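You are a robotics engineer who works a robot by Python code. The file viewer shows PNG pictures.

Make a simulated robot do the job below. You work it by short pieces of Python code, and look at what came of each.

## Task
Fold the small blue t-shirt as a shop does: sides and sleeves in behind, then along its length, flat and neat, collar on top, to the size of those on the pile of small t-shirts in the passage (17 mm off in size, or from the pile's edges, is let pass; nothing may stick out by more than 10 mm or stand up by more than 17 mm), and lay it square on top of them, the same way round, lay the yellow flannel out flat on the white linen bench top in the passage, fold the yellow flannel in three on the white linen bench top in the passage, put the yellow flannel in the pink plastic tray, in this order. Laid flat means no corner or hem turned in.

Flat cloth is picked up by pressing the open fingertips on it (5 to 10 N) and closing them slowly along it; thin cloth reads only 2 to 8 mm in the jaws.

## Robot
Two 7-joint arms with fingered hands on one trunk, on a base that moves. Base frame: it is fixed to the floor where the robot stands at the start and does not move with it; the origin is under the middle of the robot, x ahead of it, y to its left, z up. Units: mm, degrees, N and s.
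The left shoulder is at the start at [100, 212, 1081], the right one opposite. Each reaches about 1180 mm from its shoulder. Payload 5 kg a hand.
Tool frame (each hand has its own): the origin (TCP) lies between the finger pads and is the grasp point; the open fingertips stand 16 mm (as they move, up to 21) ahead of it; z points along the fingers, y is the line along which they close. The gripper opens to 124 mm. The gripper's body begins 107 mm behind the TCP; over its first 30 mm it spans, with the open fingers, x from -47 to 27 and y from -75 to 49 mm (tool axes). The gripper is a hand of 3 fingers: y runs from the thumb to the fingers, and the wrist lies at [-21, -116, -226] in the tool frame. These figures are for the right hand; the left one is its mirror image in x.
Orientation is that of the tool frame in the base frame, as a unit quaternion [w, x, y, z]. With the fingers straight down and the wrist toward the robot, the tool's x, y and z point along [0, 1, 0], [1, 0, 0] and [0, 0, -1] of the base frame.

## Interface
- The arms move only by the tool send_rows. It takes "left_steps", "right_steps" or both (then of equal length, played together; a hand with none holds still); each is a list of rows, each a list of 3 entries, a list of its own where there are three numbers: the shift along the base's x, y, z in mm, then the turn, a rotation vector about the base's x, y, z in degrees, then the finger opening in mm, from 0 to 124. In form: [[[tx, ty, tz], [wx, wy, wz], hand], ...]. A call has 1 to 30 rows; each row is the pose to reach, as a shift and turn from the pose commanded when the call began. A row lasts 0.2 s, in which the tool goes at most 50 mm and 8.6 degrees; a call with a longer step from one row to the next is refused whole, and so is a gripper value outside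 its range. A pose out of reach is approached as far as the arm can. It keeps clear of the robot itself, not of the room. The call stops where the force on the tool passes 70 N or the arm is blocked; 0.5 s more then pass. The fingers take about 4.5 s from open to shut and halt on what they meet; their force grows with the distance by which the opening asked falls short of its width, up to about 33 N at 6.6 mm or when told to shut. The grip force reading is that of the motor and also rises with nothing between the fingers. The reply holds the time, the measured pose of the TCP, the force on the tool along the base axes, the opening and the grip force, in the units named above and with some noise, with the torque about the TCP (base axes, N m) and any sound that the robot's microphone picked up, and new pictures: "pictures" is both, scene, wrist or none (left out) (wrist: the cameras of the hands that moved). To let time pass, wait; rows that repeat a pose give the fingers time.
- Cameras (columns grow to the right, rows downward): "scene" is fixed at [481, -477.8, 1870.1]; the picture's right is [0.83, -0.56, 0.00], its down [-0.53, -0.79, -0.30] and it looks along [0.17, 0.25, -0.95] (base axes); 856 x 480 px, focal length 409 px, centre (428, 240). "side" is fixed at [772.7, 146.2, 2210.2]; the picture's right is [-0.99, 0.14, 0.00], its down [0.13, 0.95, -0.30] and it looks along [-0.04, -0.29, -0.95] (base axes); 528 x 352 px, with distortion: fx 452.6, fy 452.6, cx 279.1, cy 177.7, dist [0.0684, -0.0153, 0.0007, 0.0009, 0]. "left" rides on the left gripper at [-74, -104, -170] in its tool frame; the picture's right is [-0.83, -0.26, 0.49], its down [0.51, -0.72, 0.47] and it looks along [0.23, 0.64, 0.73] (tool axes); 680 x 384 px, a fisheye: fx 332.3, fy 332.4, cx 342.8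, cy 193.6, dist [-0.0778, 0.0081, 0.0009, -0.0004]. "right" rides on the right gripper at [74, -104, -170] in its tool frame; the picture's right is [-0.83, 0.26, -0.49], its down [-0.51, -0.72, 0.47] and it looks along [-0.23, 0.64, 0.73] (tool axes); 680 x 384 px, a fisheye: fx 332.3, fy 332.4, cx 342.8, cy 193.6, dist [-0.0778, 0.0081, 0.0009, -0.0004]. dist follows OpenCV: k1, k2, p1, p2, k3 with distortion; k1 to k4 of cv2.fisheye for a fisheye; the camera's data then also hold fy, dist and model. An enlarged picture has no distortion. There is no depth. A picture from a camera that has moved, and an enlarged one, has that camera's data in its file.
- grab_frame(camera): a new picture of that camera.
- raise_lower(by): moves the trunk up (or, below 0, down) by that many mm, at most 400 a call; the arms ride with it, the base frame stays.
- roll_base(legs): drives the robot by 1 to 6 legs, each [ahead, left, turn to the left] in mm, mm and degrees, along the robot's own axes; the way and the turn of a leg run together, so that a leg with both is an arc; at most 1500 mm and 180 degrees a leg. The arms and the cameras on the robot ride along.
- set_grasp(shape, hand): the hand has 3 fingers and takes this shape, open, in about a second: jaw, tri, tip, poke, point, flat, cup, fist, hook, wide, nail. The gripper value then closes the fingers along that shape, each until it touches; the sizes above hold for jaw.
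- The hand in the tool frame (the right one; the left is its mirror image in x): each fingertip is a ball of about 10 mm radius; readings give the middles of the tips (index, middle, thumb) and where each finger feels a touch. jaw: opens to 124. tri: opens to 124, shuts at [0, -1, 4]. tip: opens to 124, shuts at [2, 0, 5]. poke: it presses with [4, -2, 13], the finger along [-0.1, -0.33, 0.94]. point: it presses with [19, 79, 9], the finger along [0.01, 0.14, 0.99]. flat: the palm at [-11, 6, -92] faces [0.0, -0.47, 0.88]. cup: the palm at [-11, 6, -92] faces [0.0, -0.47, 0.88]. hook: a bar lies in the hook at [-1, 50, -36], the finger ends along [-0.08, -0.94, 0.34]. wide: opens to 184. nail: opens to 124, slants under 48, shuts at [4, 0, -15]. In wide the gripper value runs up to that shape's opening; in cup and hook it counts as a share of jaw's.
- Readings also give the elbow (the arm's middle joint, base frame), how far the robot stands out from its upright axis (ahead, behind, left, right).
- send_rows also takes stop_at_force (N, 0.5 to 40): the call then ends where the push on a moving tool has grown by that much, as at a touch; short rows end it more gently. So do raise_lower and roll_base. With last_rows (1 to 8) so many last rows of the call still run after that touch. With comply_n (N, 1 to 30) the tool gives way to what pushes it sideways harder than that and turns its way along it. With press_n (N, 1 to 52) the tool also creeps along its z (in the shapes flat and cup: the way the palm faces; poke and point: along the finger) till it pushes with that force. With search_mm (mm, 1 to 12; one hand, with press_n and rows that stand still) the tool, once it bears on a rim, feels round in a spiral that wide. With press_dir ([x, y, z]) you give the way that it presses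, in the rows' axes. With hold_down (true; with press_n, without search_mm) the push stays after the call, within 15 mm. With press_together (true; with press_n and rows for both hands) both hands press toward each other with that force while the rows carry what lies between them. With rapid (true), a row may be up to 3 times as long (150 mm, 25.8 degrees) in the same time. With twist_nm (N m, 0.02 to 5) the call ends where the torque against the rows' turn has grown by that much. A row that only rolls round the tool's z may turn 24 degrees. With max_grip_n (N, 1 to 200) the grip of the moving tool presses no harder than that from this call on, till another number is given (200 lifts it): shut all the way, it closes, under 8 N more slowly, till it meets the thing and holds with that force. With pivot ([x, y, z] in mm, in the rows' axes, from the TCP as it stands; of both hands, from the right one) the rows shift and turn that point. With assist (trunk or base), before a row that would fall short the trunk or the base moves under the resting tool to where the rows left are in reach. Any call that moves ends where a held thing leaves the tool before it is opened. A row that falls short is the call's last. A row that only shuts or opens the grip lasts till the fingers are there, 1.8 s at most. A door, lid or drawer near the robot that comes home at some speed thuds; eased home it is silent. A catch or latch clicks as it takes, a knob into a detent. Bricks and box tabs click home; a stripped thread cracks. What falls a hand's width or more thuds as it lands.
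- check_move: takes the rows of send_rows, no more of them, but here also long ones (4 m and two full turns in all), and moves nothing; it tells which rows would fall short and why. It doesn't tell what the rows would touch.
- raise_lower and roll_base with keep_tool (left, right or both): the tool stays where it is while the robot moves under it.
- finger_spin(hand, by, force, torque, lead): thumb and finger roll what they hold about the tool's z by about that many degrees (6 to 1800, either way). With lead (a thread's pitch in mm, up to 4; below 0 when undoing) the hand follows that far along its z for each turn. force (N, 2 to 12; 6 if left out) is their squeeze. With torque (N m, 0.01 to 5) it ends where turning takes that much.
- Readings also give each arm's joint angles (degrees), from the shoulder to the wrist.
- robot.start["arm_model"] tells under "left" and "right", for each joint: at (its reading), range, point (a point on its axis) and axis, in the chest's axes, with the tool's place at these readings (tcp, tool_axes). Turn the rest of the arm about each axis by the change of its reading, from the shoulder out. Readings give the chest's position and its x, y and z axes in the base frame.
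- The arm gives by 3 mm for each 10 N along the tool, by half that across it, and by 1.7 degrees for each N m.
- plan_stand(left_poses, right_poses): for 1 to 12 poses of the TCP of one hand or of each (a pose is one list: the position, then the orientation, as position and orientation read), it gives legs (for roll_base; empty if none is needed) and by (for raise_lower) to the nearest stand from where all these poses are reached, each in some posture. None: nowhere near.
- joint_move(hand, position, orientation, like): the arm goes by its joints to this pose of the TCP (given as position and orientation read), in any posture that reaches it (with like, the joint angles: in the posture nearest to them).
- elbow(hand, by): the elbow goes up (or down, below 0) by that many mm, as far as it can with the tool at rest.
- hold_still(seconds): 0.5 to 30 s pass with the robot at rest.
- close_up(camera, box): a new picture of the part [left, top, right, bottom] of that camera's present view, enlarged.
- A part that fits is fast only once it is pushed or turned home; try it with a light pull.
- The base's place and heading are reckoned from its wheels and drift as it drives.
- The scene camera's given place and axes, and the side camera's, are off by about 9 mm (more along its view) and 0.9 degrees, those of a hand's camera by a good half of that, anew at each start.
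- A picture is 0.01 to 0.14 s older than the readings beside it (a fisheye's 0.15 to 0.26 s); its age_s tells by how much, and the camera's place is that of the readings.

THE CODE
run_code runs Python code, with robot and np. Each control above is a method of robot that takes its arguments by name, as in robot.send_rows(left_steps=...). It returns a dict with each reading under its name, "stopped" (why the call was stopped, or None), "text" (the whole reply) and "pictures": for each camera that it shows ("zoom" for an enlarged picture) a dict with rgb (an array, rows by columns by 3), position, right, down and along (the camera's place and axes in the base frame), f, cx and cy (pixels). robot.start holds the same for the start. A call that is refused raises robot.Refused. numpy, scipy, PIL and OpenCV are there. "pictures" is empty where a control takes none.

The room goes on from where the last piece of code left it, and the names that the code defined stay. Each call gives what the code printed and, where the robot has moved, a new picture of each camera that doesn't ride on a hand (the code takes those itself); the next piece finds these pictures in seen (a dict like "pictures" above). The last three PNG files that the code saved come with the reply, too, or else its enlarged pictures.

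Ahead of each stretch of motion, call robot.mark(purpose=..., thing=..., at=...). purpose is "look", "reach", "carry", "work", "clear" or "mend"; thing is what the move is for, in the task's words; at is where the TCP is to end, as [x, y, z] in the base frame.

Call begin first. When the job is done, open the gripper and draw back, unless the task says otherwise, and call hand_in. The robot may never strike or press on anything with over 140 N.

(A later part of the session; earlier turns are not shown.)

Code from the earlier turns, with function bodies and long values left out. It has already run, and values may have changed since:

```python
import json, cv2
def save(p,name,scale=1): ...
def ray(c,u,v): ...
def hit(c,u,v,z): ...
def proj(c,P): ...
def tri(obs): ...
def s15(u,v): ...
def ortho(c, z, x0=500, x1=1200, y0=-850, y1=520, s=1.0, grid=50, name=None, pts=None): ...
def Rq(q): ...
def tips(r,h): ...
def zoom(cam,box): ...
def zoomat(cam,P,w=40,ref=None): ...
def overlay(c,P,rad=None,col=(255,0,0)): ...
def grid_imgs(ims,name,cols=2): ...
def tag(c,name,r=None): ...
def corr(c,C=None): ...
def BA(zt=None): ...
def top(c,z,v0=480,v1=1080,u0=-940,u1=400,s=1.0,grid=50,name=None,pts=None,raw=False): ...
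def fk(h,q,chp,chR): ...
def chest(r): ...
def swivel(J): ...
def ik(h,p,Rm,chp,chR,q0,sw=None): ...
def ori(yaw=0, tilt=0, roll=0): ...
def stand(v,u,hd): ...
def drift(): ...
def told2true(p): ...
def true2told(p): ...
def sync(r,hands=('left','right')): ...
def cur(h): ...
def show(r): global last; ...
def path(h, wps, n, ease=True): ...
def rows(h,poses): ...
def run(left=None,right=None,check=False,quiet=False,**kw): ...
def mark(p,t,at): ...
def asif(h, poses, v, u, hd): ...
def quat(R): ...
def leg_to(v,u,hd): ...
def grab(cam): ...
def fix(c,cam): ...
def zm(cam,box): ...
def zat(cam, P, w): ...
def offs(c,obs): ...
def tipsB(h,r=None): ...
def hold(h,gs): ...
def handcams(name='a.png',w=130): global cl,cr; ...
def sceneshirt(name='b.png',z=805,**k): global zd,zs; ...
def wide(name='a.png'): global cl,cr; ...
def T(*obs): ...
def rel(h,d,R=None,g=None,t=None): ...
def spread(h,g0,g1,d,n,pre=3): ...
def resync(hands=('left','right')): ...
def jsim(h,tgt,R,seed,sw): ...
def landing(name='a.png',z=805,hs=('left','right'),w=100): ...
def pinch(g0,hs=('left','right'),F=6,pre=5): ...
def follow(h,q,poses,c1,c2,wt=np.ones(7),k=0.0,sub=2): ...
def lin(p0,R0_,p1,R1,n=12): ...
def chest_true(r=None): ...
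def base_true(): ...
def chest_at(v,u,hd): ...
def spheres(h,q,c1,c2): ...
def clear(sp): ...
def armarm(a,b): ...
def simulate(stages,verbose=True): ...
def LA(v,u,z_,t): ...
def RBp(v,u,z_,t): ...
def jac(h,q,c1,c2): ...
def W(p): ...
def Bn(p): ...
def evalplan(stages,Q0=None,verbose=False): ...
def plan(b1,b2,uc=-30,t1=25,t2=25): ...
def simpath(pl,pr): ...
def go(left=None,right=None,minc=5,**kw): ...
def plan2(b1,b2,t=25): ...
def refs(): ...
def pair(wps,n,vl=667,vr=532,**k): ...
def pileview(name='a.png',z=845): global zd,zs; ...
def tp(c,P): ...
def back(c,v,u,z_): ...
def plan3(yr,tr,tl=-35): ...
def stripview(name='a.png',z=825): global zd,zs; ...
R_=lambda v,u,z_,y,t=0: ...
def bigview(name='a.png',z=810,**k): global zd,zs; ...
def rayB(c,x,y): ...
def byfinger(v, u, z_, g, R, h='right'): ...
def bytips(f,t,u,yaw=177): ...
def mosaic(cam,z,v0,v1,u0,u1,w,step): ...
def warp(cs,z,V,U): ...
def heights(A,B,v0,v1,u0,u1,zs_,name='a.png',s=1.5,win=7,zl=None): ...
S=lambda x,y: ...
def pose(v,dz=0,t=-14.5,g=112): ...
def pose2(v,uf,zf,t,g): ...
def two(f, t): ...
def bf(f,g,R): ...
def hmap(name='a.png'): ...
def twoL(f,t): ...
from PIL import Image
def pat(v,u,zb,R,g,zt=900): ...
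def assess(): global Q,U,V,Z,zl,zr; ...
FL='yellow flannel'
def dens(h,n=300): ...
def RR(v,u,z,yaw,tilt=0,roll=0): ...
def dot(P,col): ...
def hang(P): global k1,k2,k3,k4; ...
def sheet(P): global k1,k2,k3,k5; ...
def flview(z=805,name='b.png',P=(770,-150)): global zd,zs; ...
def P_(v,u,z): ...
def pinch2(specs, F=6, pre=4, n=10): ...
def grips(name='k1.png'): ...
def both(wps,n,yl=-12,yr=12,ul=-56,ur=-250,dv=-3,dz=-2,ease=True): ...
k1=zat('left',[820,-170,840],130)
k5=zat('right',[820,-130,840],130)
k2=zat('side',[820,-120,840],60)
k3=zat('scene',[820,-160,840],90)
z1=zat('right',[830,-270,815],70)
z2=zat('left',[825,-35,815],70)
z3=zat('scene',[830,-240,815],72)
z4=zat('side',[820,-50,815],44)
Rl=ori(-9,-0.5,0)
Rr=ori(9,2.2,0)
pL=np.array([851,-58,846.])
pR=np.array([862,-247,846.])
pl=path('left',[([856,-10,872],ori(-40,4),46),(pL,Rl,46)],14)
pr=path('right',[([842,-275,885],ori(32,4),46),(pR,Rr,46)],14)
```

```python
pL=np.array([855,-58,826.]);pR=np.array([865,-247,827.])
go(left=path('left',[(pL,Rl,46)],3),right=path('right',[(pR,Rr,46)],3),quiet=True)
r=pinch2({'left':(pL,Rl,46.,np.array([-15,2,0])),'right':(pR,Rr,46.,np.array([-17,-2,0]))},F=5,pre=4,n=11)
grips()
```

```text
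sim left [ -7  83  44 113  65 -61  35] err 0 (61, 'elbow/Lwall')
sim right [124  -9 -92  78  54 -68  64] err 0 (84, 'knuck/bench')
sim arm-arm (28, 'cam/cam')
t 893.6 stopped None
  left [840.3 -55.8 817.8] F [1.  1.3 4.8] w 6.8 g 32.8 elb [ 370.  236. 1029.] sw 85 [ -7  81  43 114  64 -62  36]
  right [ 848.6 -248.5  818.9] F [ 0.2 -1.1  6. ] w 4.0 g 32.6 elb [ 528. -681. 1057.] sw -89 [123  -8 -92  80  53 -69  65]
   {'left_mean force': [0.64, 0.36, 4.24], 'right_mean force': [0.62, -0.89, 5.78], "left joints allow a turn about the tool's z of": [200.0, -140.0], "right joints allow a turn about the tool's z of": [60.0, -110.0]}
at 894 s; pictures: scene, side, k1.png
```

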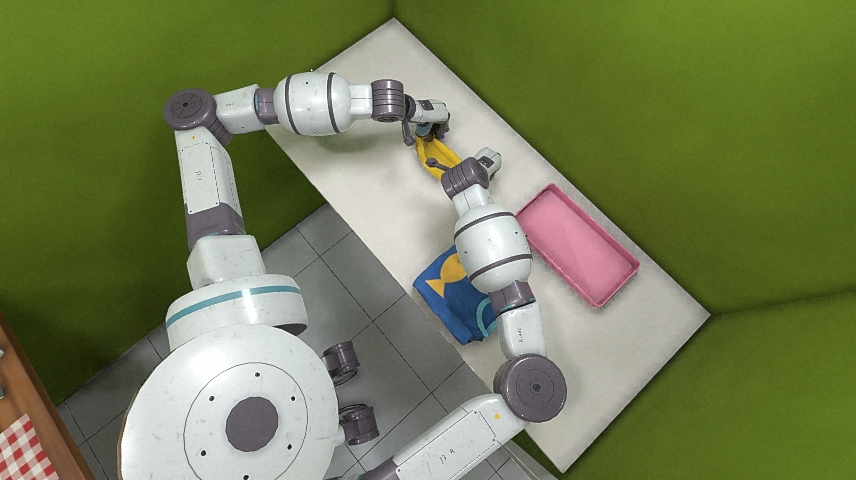

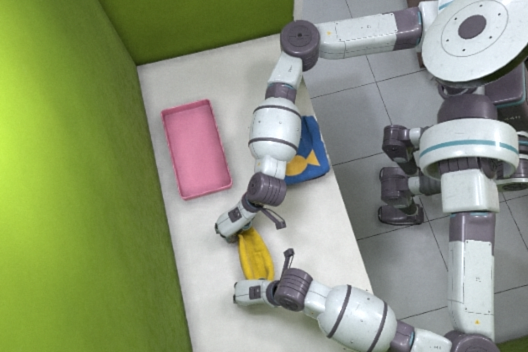

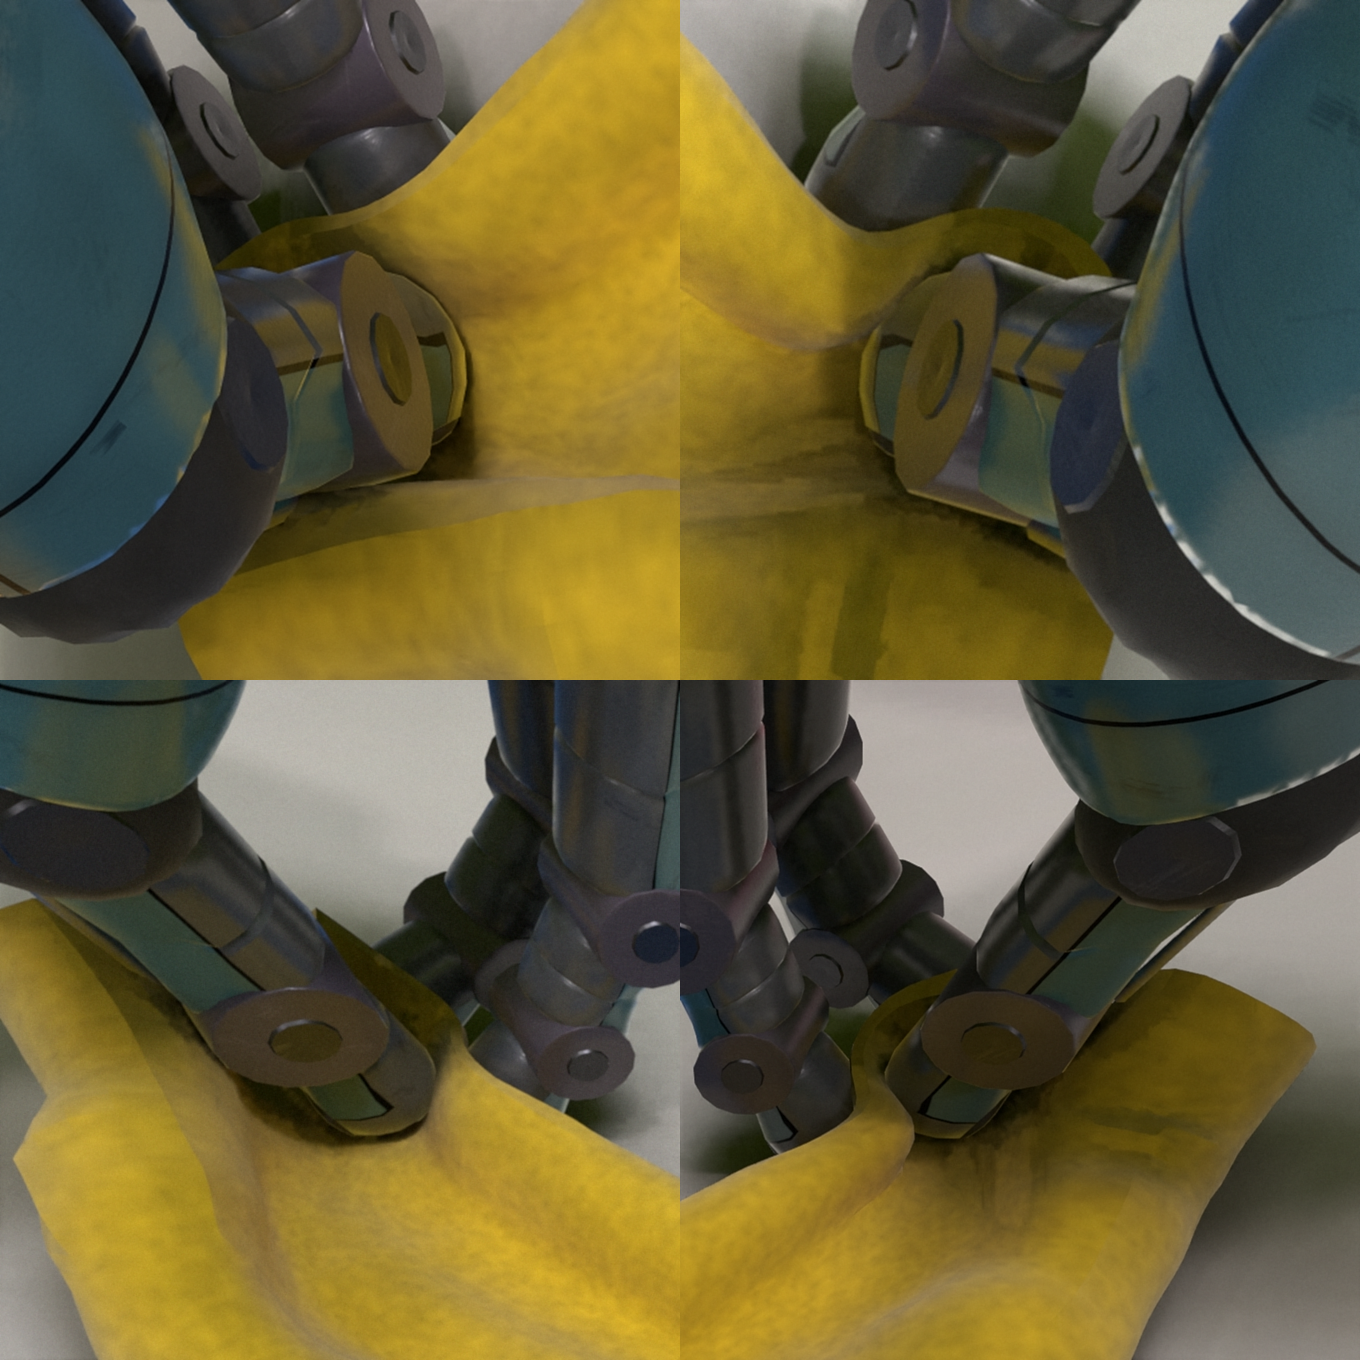

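```python
mark('mend',FL,[850,-56,990])
pl,pr=both([(844,860,0,0,1),(850,990,0,0,3.2)],12,yl=-12,yr=12,ul=-55.5,ur=-249,dv=2,dz=0)
r=go(left=pl,right=pr)
def two_views(zc=900):
    global k1,k5,k2,k3
    v=cur('left')[0][0]
    k1=zat('left',[v,-190,zc],150);k5=zat('right',[v,-110,zc],150);k2=zat('side',[v,-120,zc],62);k3=zat('scene',[v,-160,zc],110)
    grid_imgs([k1['rgb'],k5['rgb']],'k1.png');Image.fromarray(k2['rgb']).resize((1056,708),Image.BICUBIC).save('k2.png'); Image.fromarray(k3['rgb']).save('k3.png')
two_views(910)
```

```text
sim left [  1  86  55 110  77 -76  27] err 0 (59, 'elbow/Lwall')
sim right [134  -9 -82  76  66 -76  54] err 0 (81, 'knuck/bench')
sim arm-arm (32, 'cam/cam')
t 896.6 stopped None
  left [849.7 -56.1 987.2] F [-0.5 -0.9 -0.7] w 5.5 g 32.3 elb [ 399.  228. 1067.] sw 76 [  2  86  53 110  77 -76  27]
  right [ 851.1 -248.7  987. ] F [-1.3  0.8 -1.2] w 1.7 g 32.9 elb [ 523. -675. 1164.] sw -93 [136  -9 -85  77  68 -74  56]
   {"left joints allow a turn about the tool's z of": [180.0, -170.0], "right joints allow a turn about the tool's z of": [60.0, -100.0]}
at 897 s; pictures: scene, side, k1.png, k2.png, k3.png
```

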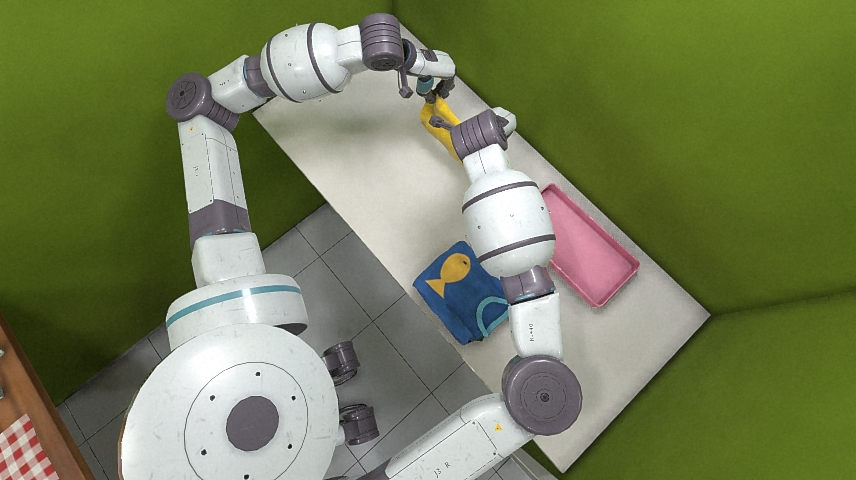

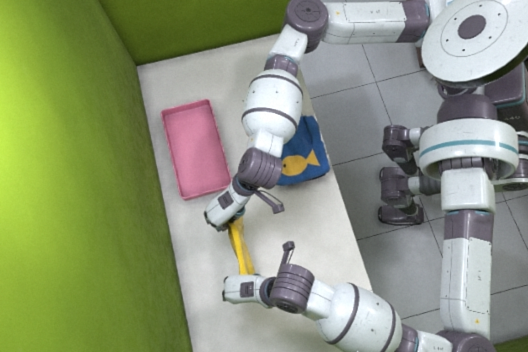

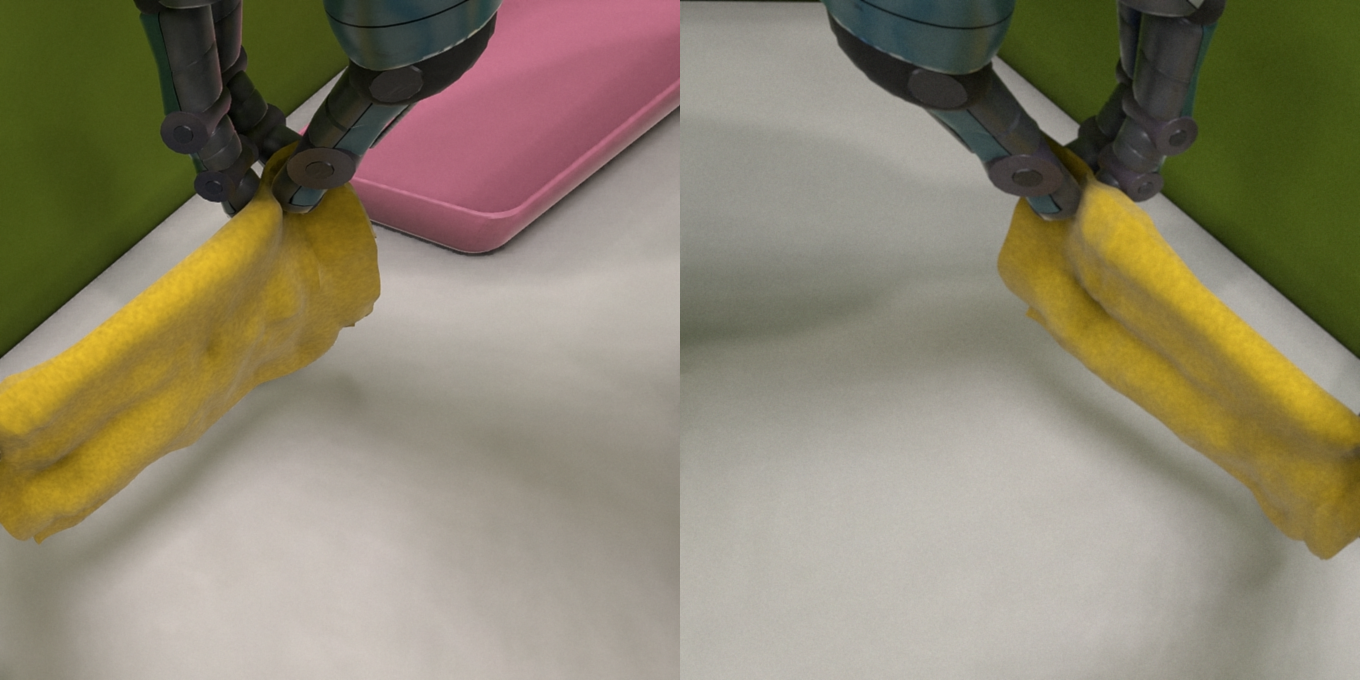

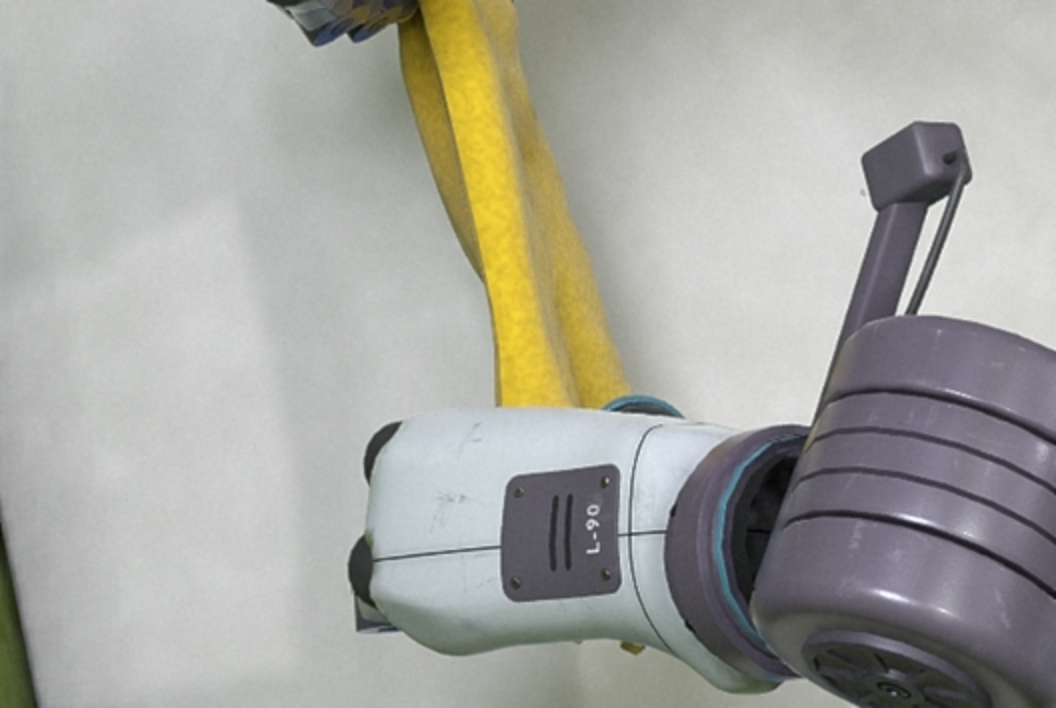

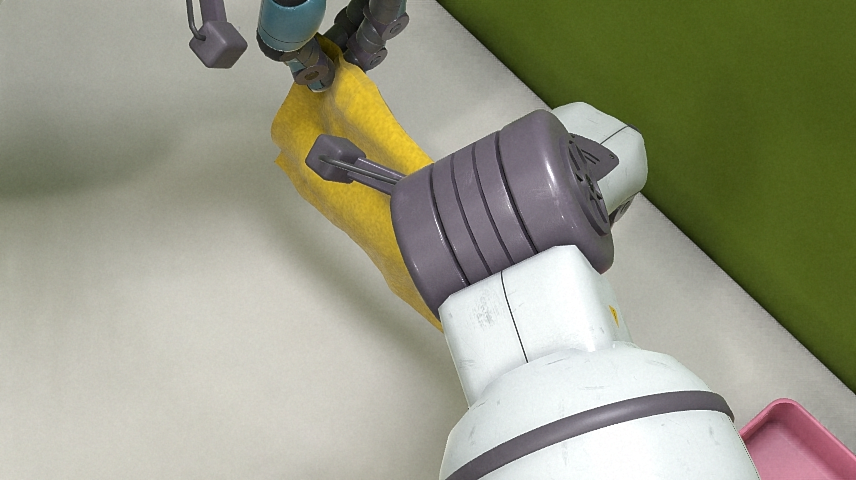

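```python
print('Lcorner',T((k5,1028-680,313),(k3,275,162)),T((k5,1028-680,313),(k3,275,162),(k2,640/2,650/2)),T((k1,36,542),(k5,1028-680,313)))
print('Lbulge',T((k5,998-680,265),(k3,272,132)))
z2=zat('left',[845,-265,905],60);z3=zat('right',[835,-40,905],60);z4=zat('side',[835,-25,905],44);z5=zat('scene',[835,-45,905],72)
grid_imgs([z3['rgb'],z2['rgb'],cv2.resize(z4['rgb'],None,fx=1.6,fy=1.6),z5['rgb']],'k1.png')
for z in (860,880,900,920): print(z,[Bn(hit(corr(k1),x,y,z)).round() for x,y in((380,290),(350,327),(190,445))],[Bn(hit(corr(k5),x-680,y,z)).round() for x,y in((1028,313),(1150,410),(1325,555))])
```

```text
Lcorner (array([846.2,  -3.9, 830. ]), [2.2, 2.2]) (array([837. , -20. , 857.6]), [1.7, 4.1, 3.1]) (array([836.9, -23.4, 865.7]), [1.0, 1.0])
Lbulge (array([816.2, -40.5, 939.3]), [3.3, 3.3])
860 [array([ 833., -302.,  860.]), array([ 826., -271.,  860.]), array([ 829., -147.,  860.])] [array([838., -20., 860.]), array([ 837., -122.,  860.]), array([ 831., -282.,  860.])]
880 [array([ 826., -289.,  880.]), array([ 820., -260.,  880.]), array([ 822., -144.,  880.])] [array([831., -32., 880.]), array([ 830., -127.,  880.]), array([ 825., -276.,  880.])]
900 [array([ 820., -276.,  900.]), array([ 814., -249.,  900.]), array([ 816., -142.,  900.])] [array([824., -44., 900.]), array([ 823., -132.,  900.]), array([ 818., -270.,  900.])]
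920 [array([ 813., -263.,  920.]), array([ 808., -238.,  920.]), array([ 809., -139.,  920.])] [array([817., -56., 920.]), array([ 816., -137.,  920.]), array([ 812., -265.,  920.])]
at 898 s; pictures: k1.png
```

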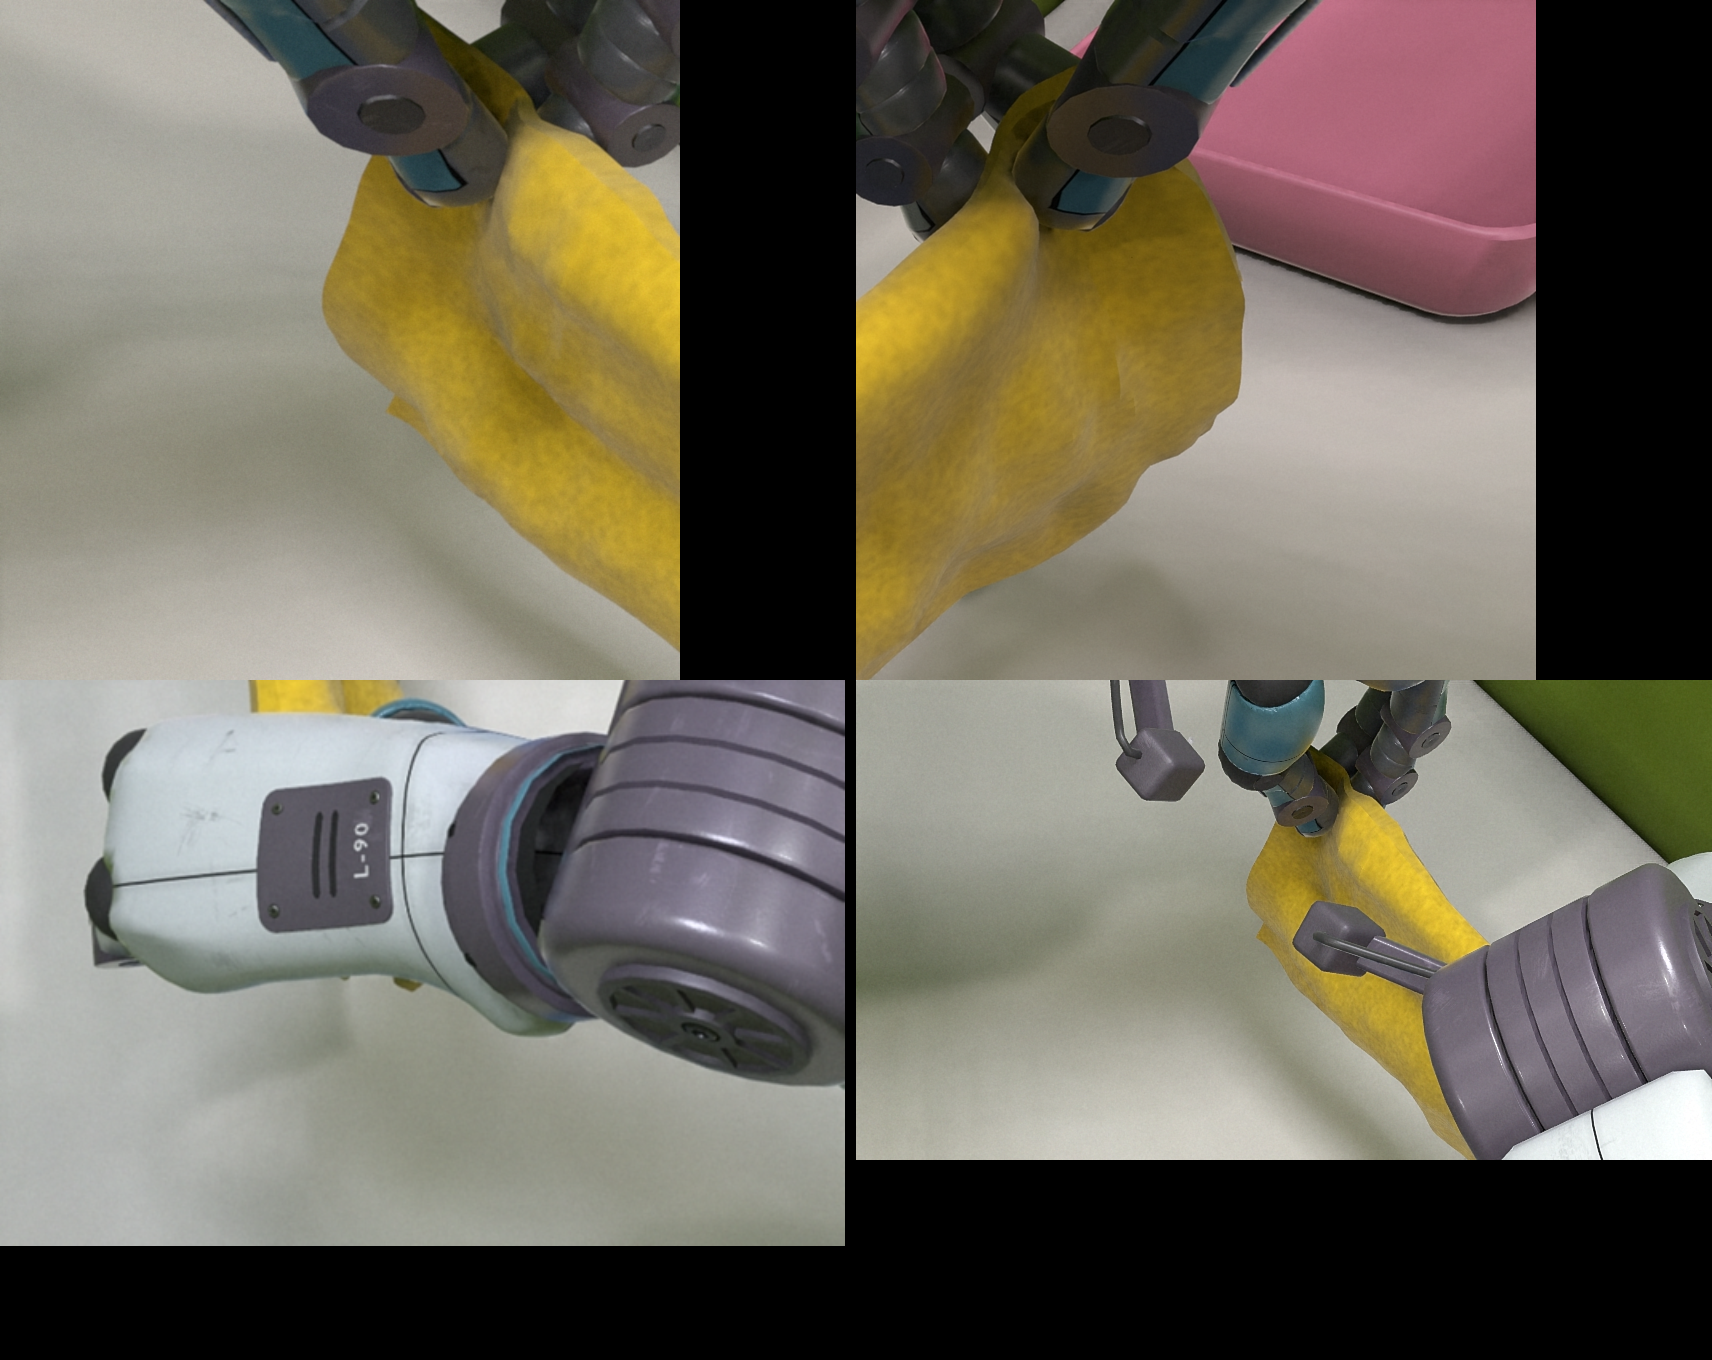

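```python
pl,pr=both([(892,980,0,0,1.0),(890,945,2,0,1.8),(860,918,4,0,2.7),(810,900,4,0,3.8),(768,895,0,0,4.8)],20,yl=-12,yr=12,ul=-55.5,ur=-249,dv=0,dz=-1)
simpath(pl,pr)
mark('work',FL,pl[-1][0])
r=go(left=pl,right=pr)
two_views(840);flview(z=808,P=(820,-150))
```

```text
left [ -2  72  54 124  68 -77  29] err 0 (54, 'elbow/Lwall') elb [324. 241. 977.]
right [131  -4 -90  94  61 -74  70] err 0 (104, 'knuck/back') elb [ 520. -715. 1124.]
arm-arm (43, 'cam/cam')
sim left [ -2  72  54 124  68 -77  29] err 0 (54, 'elbow/Lwall')
sim right [131  -4 -90  94  61 -74  70] err 0 (104, 'knuck/back')
sim arm-arm (43, 'cam/cam')
t 902.4 stopped None
  left [767.9 -55.8 894. ] F [-0.7 -1.7 -0.7] w 5.3 g 33.2 elb [324. 242. 981.] sw 71 [ -4  72  55 124  69 -76  29]
  right [ 768.3 -249.2  893.5] F [-0.7  1.5 -1.5] w 1.7 g 33.8 elb [ 519. -715. 1126.] sw -94 [131  -4 -91  94  61 -74  70]
   {"left joints allow a turn about the tool's z of": [200.0, -130.0], "right joints allow a turn about the tool's z of": [80.0, -140.0]}
at 902 s; pictures: scene, side, k2.png, k3.png, b.png
```

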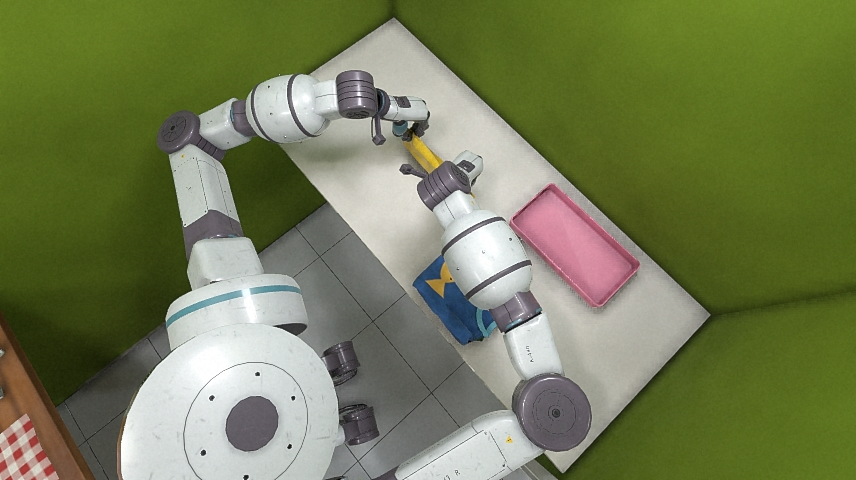

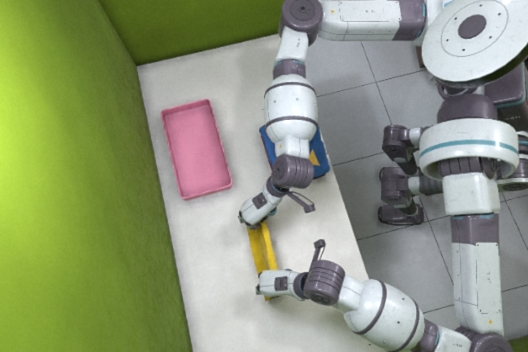

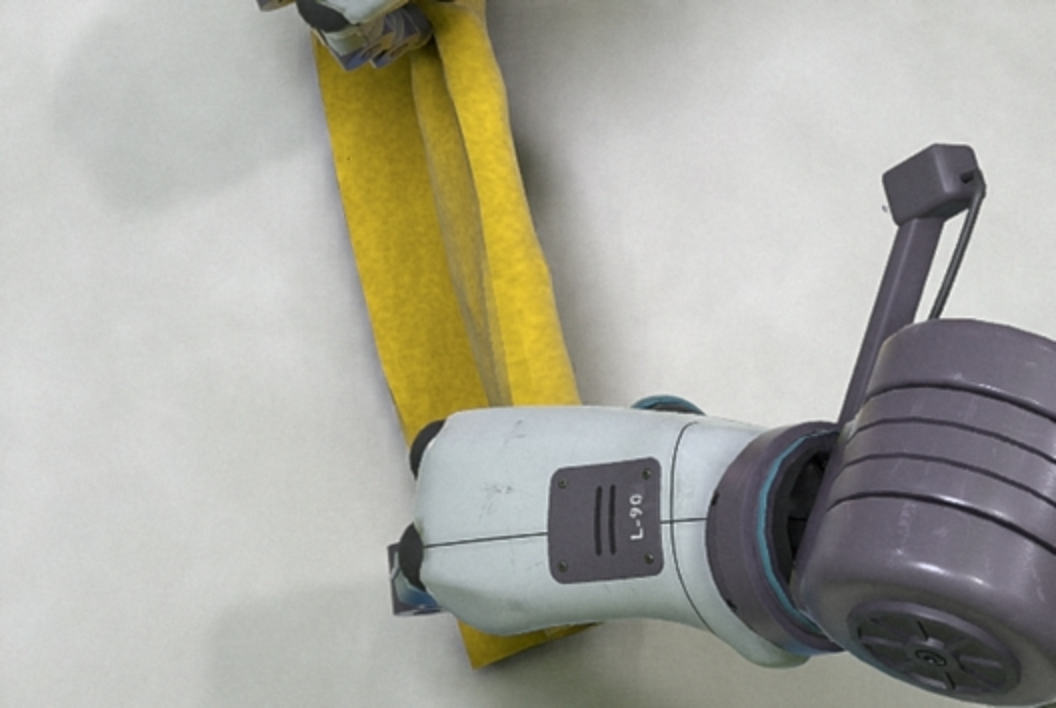

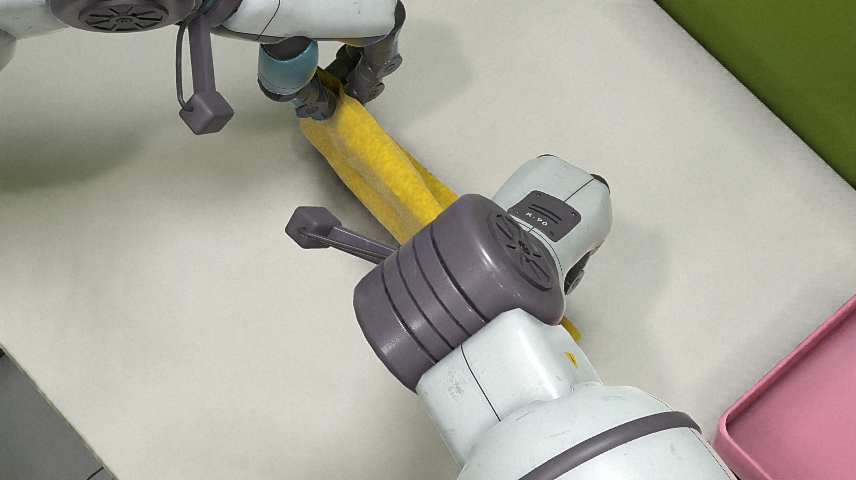

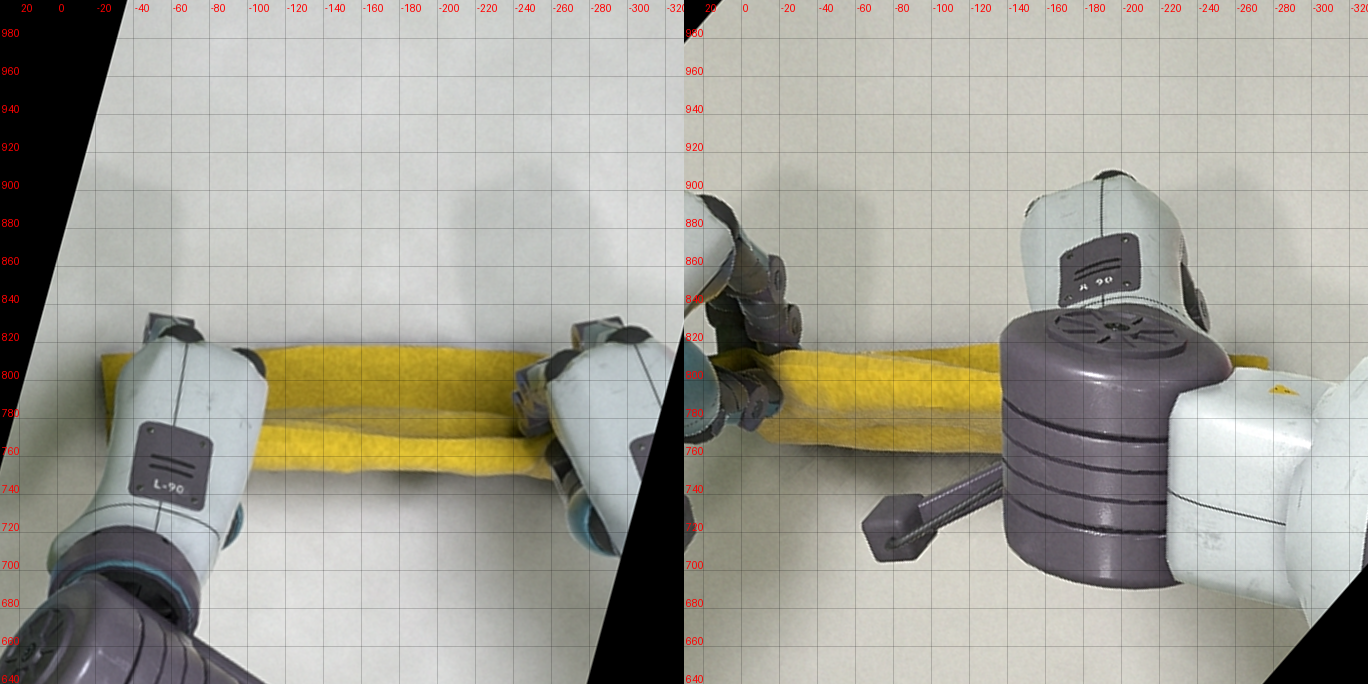

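```python
import inspect
print(cur('left'), cur('right'))
```

```text
(array([767.86391162, -55.77869868, 894.        ]), Rotation.from_matrix(array([[ 8.36778433e-02,  9.96492859e-01, -2.76626542e-18],
                            [ 9.96492859e-01, -8.36778433e-02,  1.32596432e-17],
                            [ 1.29816646e-17, -3.86610208e-18, -1.00000000e+00]])), 0.0) (array([ 768.33023055, -249.16202926,  893.5       ]), Rotation.from_matrix(array([[-3.28866647e-01,  9.44376370e-01, -7.68928079e-18],
                            [ 9.44376370e-01,  3.28866647e-01,  5.46448743e-18],
                            [ 7.68928079e-18, -5.46448743e-18, -1.00000000e+00]])), 0.0)
at 902 s; pictures: none, as the robot has not moved
```

```python
two_views(850)
```

```text
at 902 s; pictures: k1.png, k2.png, k3.png
```

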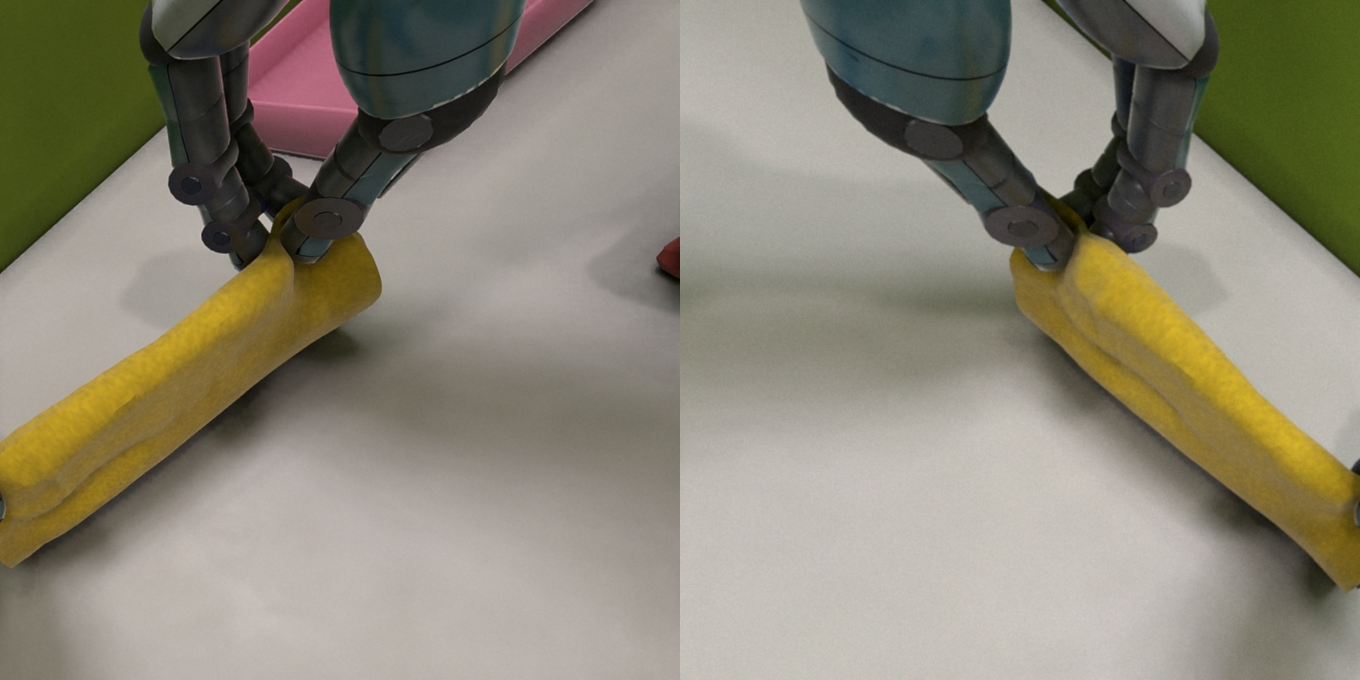

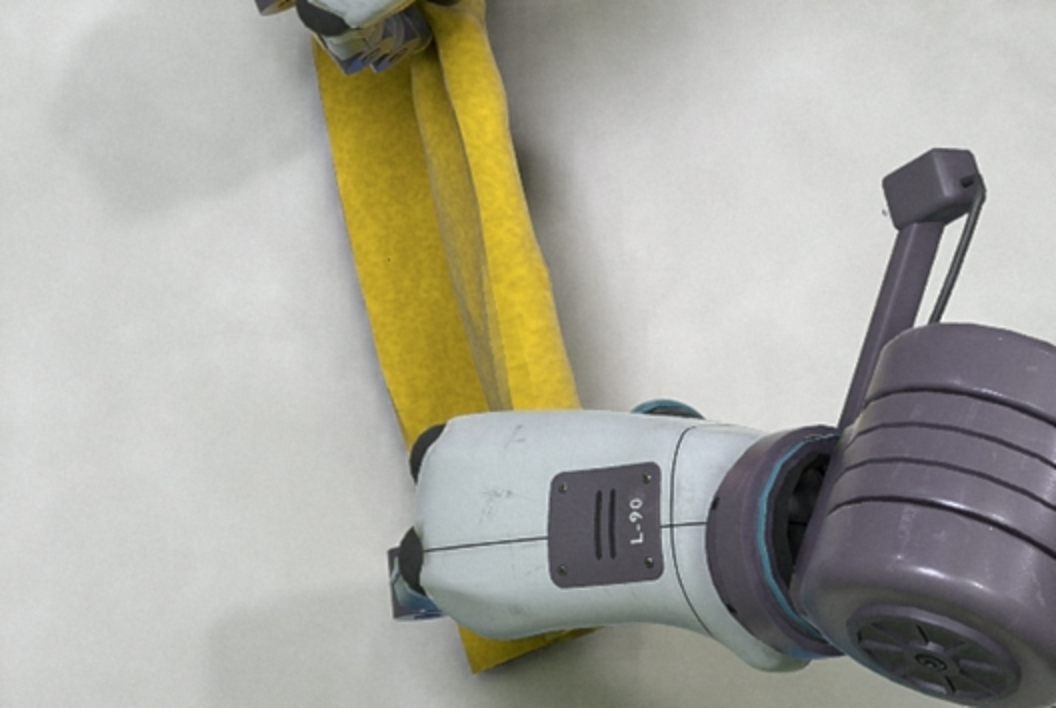

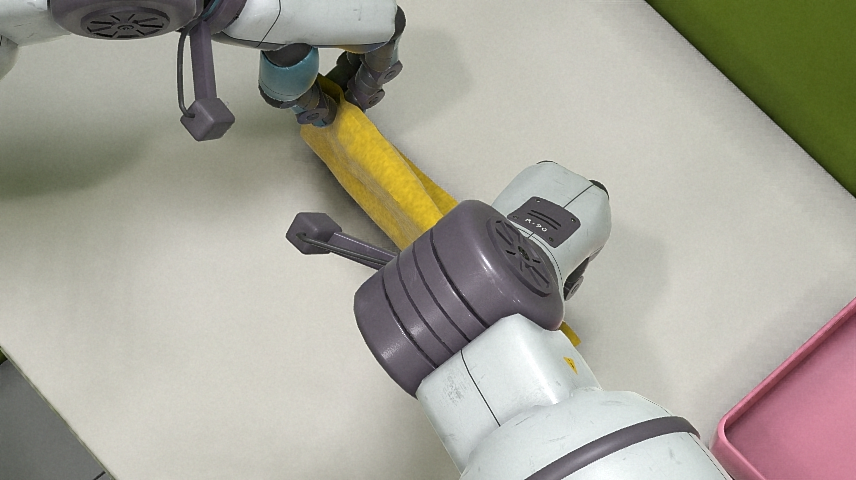

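```python
def onu(c,x,y,u):
    cc=corr(c); d=np.array(cc['along'])+np.array(cc['right'])*(x-cc['cx'])/cc['f']+np.array(cc['down'])*(y-cc['cy'])/cc['f']
    o=Bn(np.array(cc['position'])); d=Bn(np.array(cc['position'])+d*100)-o
    return (o+d*(u-o[1])/d[1]).round(1)
print(k1['rgb'].shape)
print('right end from left cam')
for x,y in [(300,198),(352,232),(370,250),(381,285),(372,302),(340,322)]: print((x,y),onu(k1,x,y,-280))
print('left end from right cam')
for x,y in [(1050,198),(1015,250),(1010,262),(1016,305),(1050,345)]: print((x,y),onu(k5,x-680,y,-24))
print('lower silhouette from left cam at several u')
print(Bn(np.array(corr(k1)['position'])),Bn(np.array(corr(k5)['position'])))
a=zat('left',[760,-270,840],60); b=zat('right',[760,-35,840],60)
grid_imgs([a['rgb'],b['rgb']],'k1.png')
flview(z=803,P=(780,-150))
```

```text
(680, 680, 3)
right end from left cam
(300, 198) [ 796.1 -280.   880.9]
(352, 232) [ 767.3 -280.   870. ]
(370, 250) [ 757.3 -280.   862.7]
(381, 285) [ 748.2 -280.   843.2]
(372, 302) [ 750.1 -280.   828.9]
(340, 322) [ 764.  -280.   801.6]
left end from right cam
(1050, 198) [782.7 -24.  891.6]
(1015, 250) [761.8 -24.  867.3]
(1010, 262) [758.3 -24.  861. ]
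(1016, 305) [756.1 -24.  830.4]
(1050, 345) [770.2 -24.  782.7]
lower silhouette from left cam at several u
[ 651.00607604 -104.77034976 1066.35402593] [ 652.98103261 -198.63851755 1061.14461707]
at 902 s; pictures: k1.png, b.png
```

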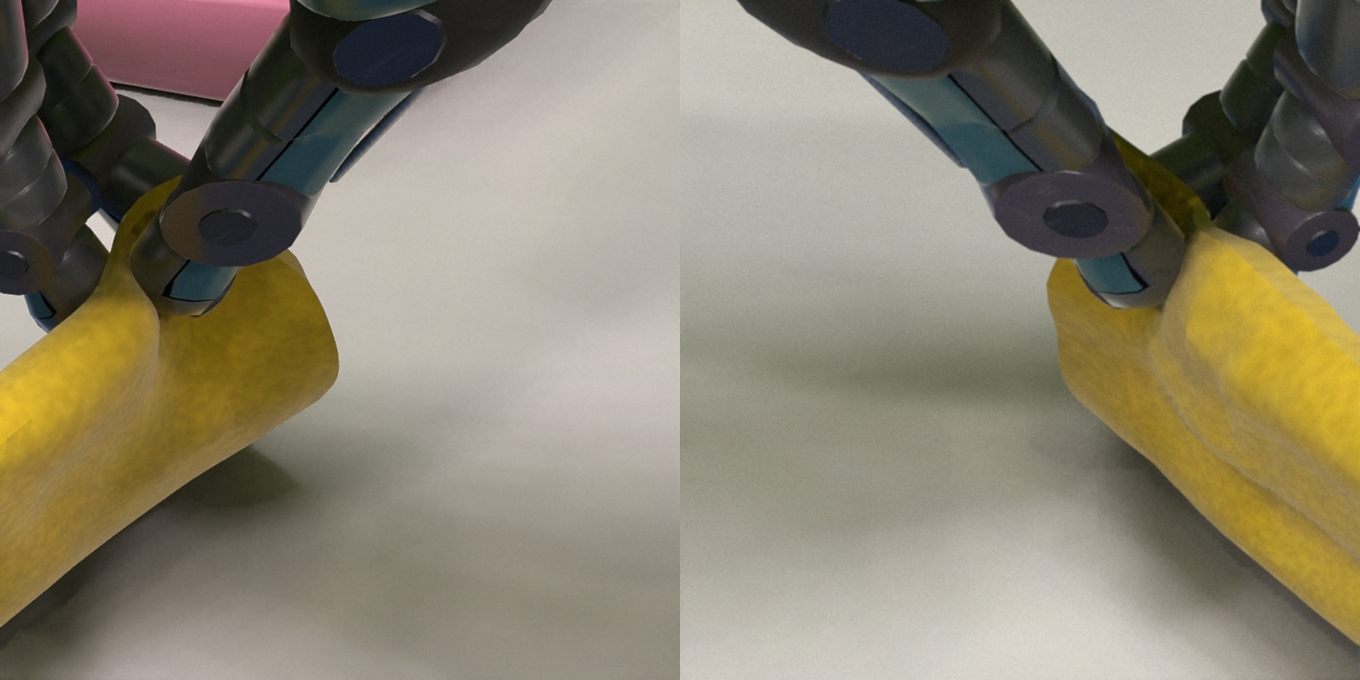

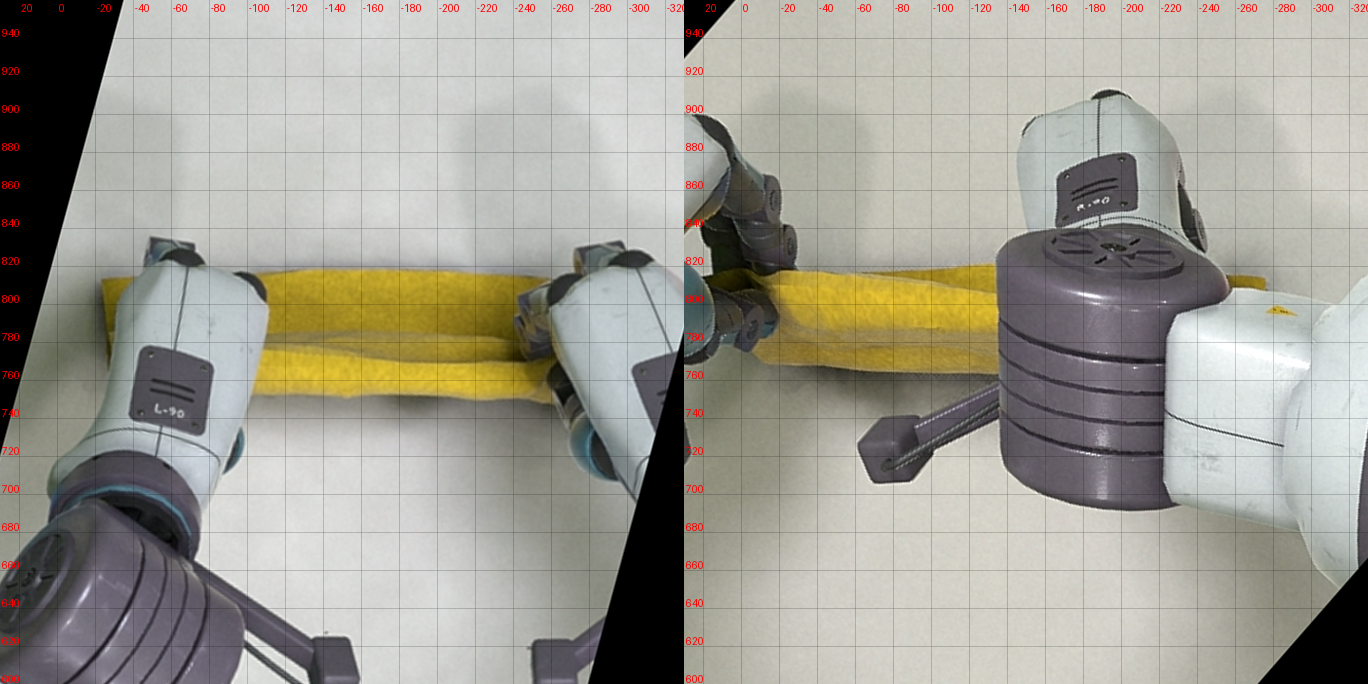

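```python
for yl,yr in[(-12,12),(-18,18),(-24,24)]:
  for t in(-18,-25,-32,-40):
    st=[dict(name='a',left=RR(785,-55.5,880,yl,t,0),right=RR(784,-249,879,yr,t,0),n=4),dict(name='b',left=RR(800,-55.5,838,yl,t,0),right=RR(798,-249,836,yr,t,0),n=3)]
    w,E,Q=evalplan(st)
    print(yl,t,w,E,Q['left'].round().astype(int),Q['right'].round().astype(int))
print([j['range'] for j in robot.start['arm_model']['left']['joints']] if 'joints' in robot.start['arm_model']['left'] else robot.start['arm_model']['left'].keys())
```

```text
-12 -18 (54, 'a left elbow/Lwall') 0 [ -8  87  47 110  80 -76  28] [127 -11 -91  73  76 -77  53]
-12 -25 (55, 'a left elbow/Lwall') 0 [-10  92  46 106  86 -79  27] [127 -14 -90  66  82 -82  47]
-12 -32 (55, 'a left elbow/Lwall') 0 [-12  97  45 101  92 -82  26] [127 -18 -90  58  87 -86  42]
-12 -40 (56, 'a left elbow/Lwall') 36 [-14 102  44  96  98 -85  23] [ 136  -22 -109   46  114  -82   37]
-18 -18 (54, 'a left elbow/Lwall') 0 [ -8  87  47 110  82 -75  22] [127 -11 -91  73  78 -76  46]
-18 -25 (55, 'a left elbow/Lwall') 0 [-10  92  46 105  87 -78  21] [127 -14 -90  66  83 -81  41]
-18 -32 (55, 'a left elbow/Lwall') 0 [-12  97  45 101  92 -81  20] [127 -18 -90  57  88 -86  36]
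-18 -40 (57, 'a left elbow/Lwall') 16 [-15 102  44  96  98 -85  18] [127 -22 -91  48  93 -92  31]
-24 -18 (54, 'a left elbow/Lwall') 0 [ -8  87  47 109  84 -74  15] [127 -11 -91  73  79 -75  40]
-24 -25 (54, 'a left elbow/Lwall') 0 [-10  93  46 105  89 -77  15] [127 -15 -90  65  84 -80  35]
-24 -32 (55, 'a left elbow/Lwall') 0 [-12  97  45 101  93 -81  14] [127 -19 -91  56  89 -85  30]
-24 -40 (57, 'a left elbow/Lwall') 13 [-15 103  44  96  98 -84  13] [126 -22 -90  48  92 -92  25]
dict_keys(['at', 'range', 'point', 'axis', 'slides', 'tcp', 'tool_axes'])
at 902 s; pictures: none, as the robot has not moved
```

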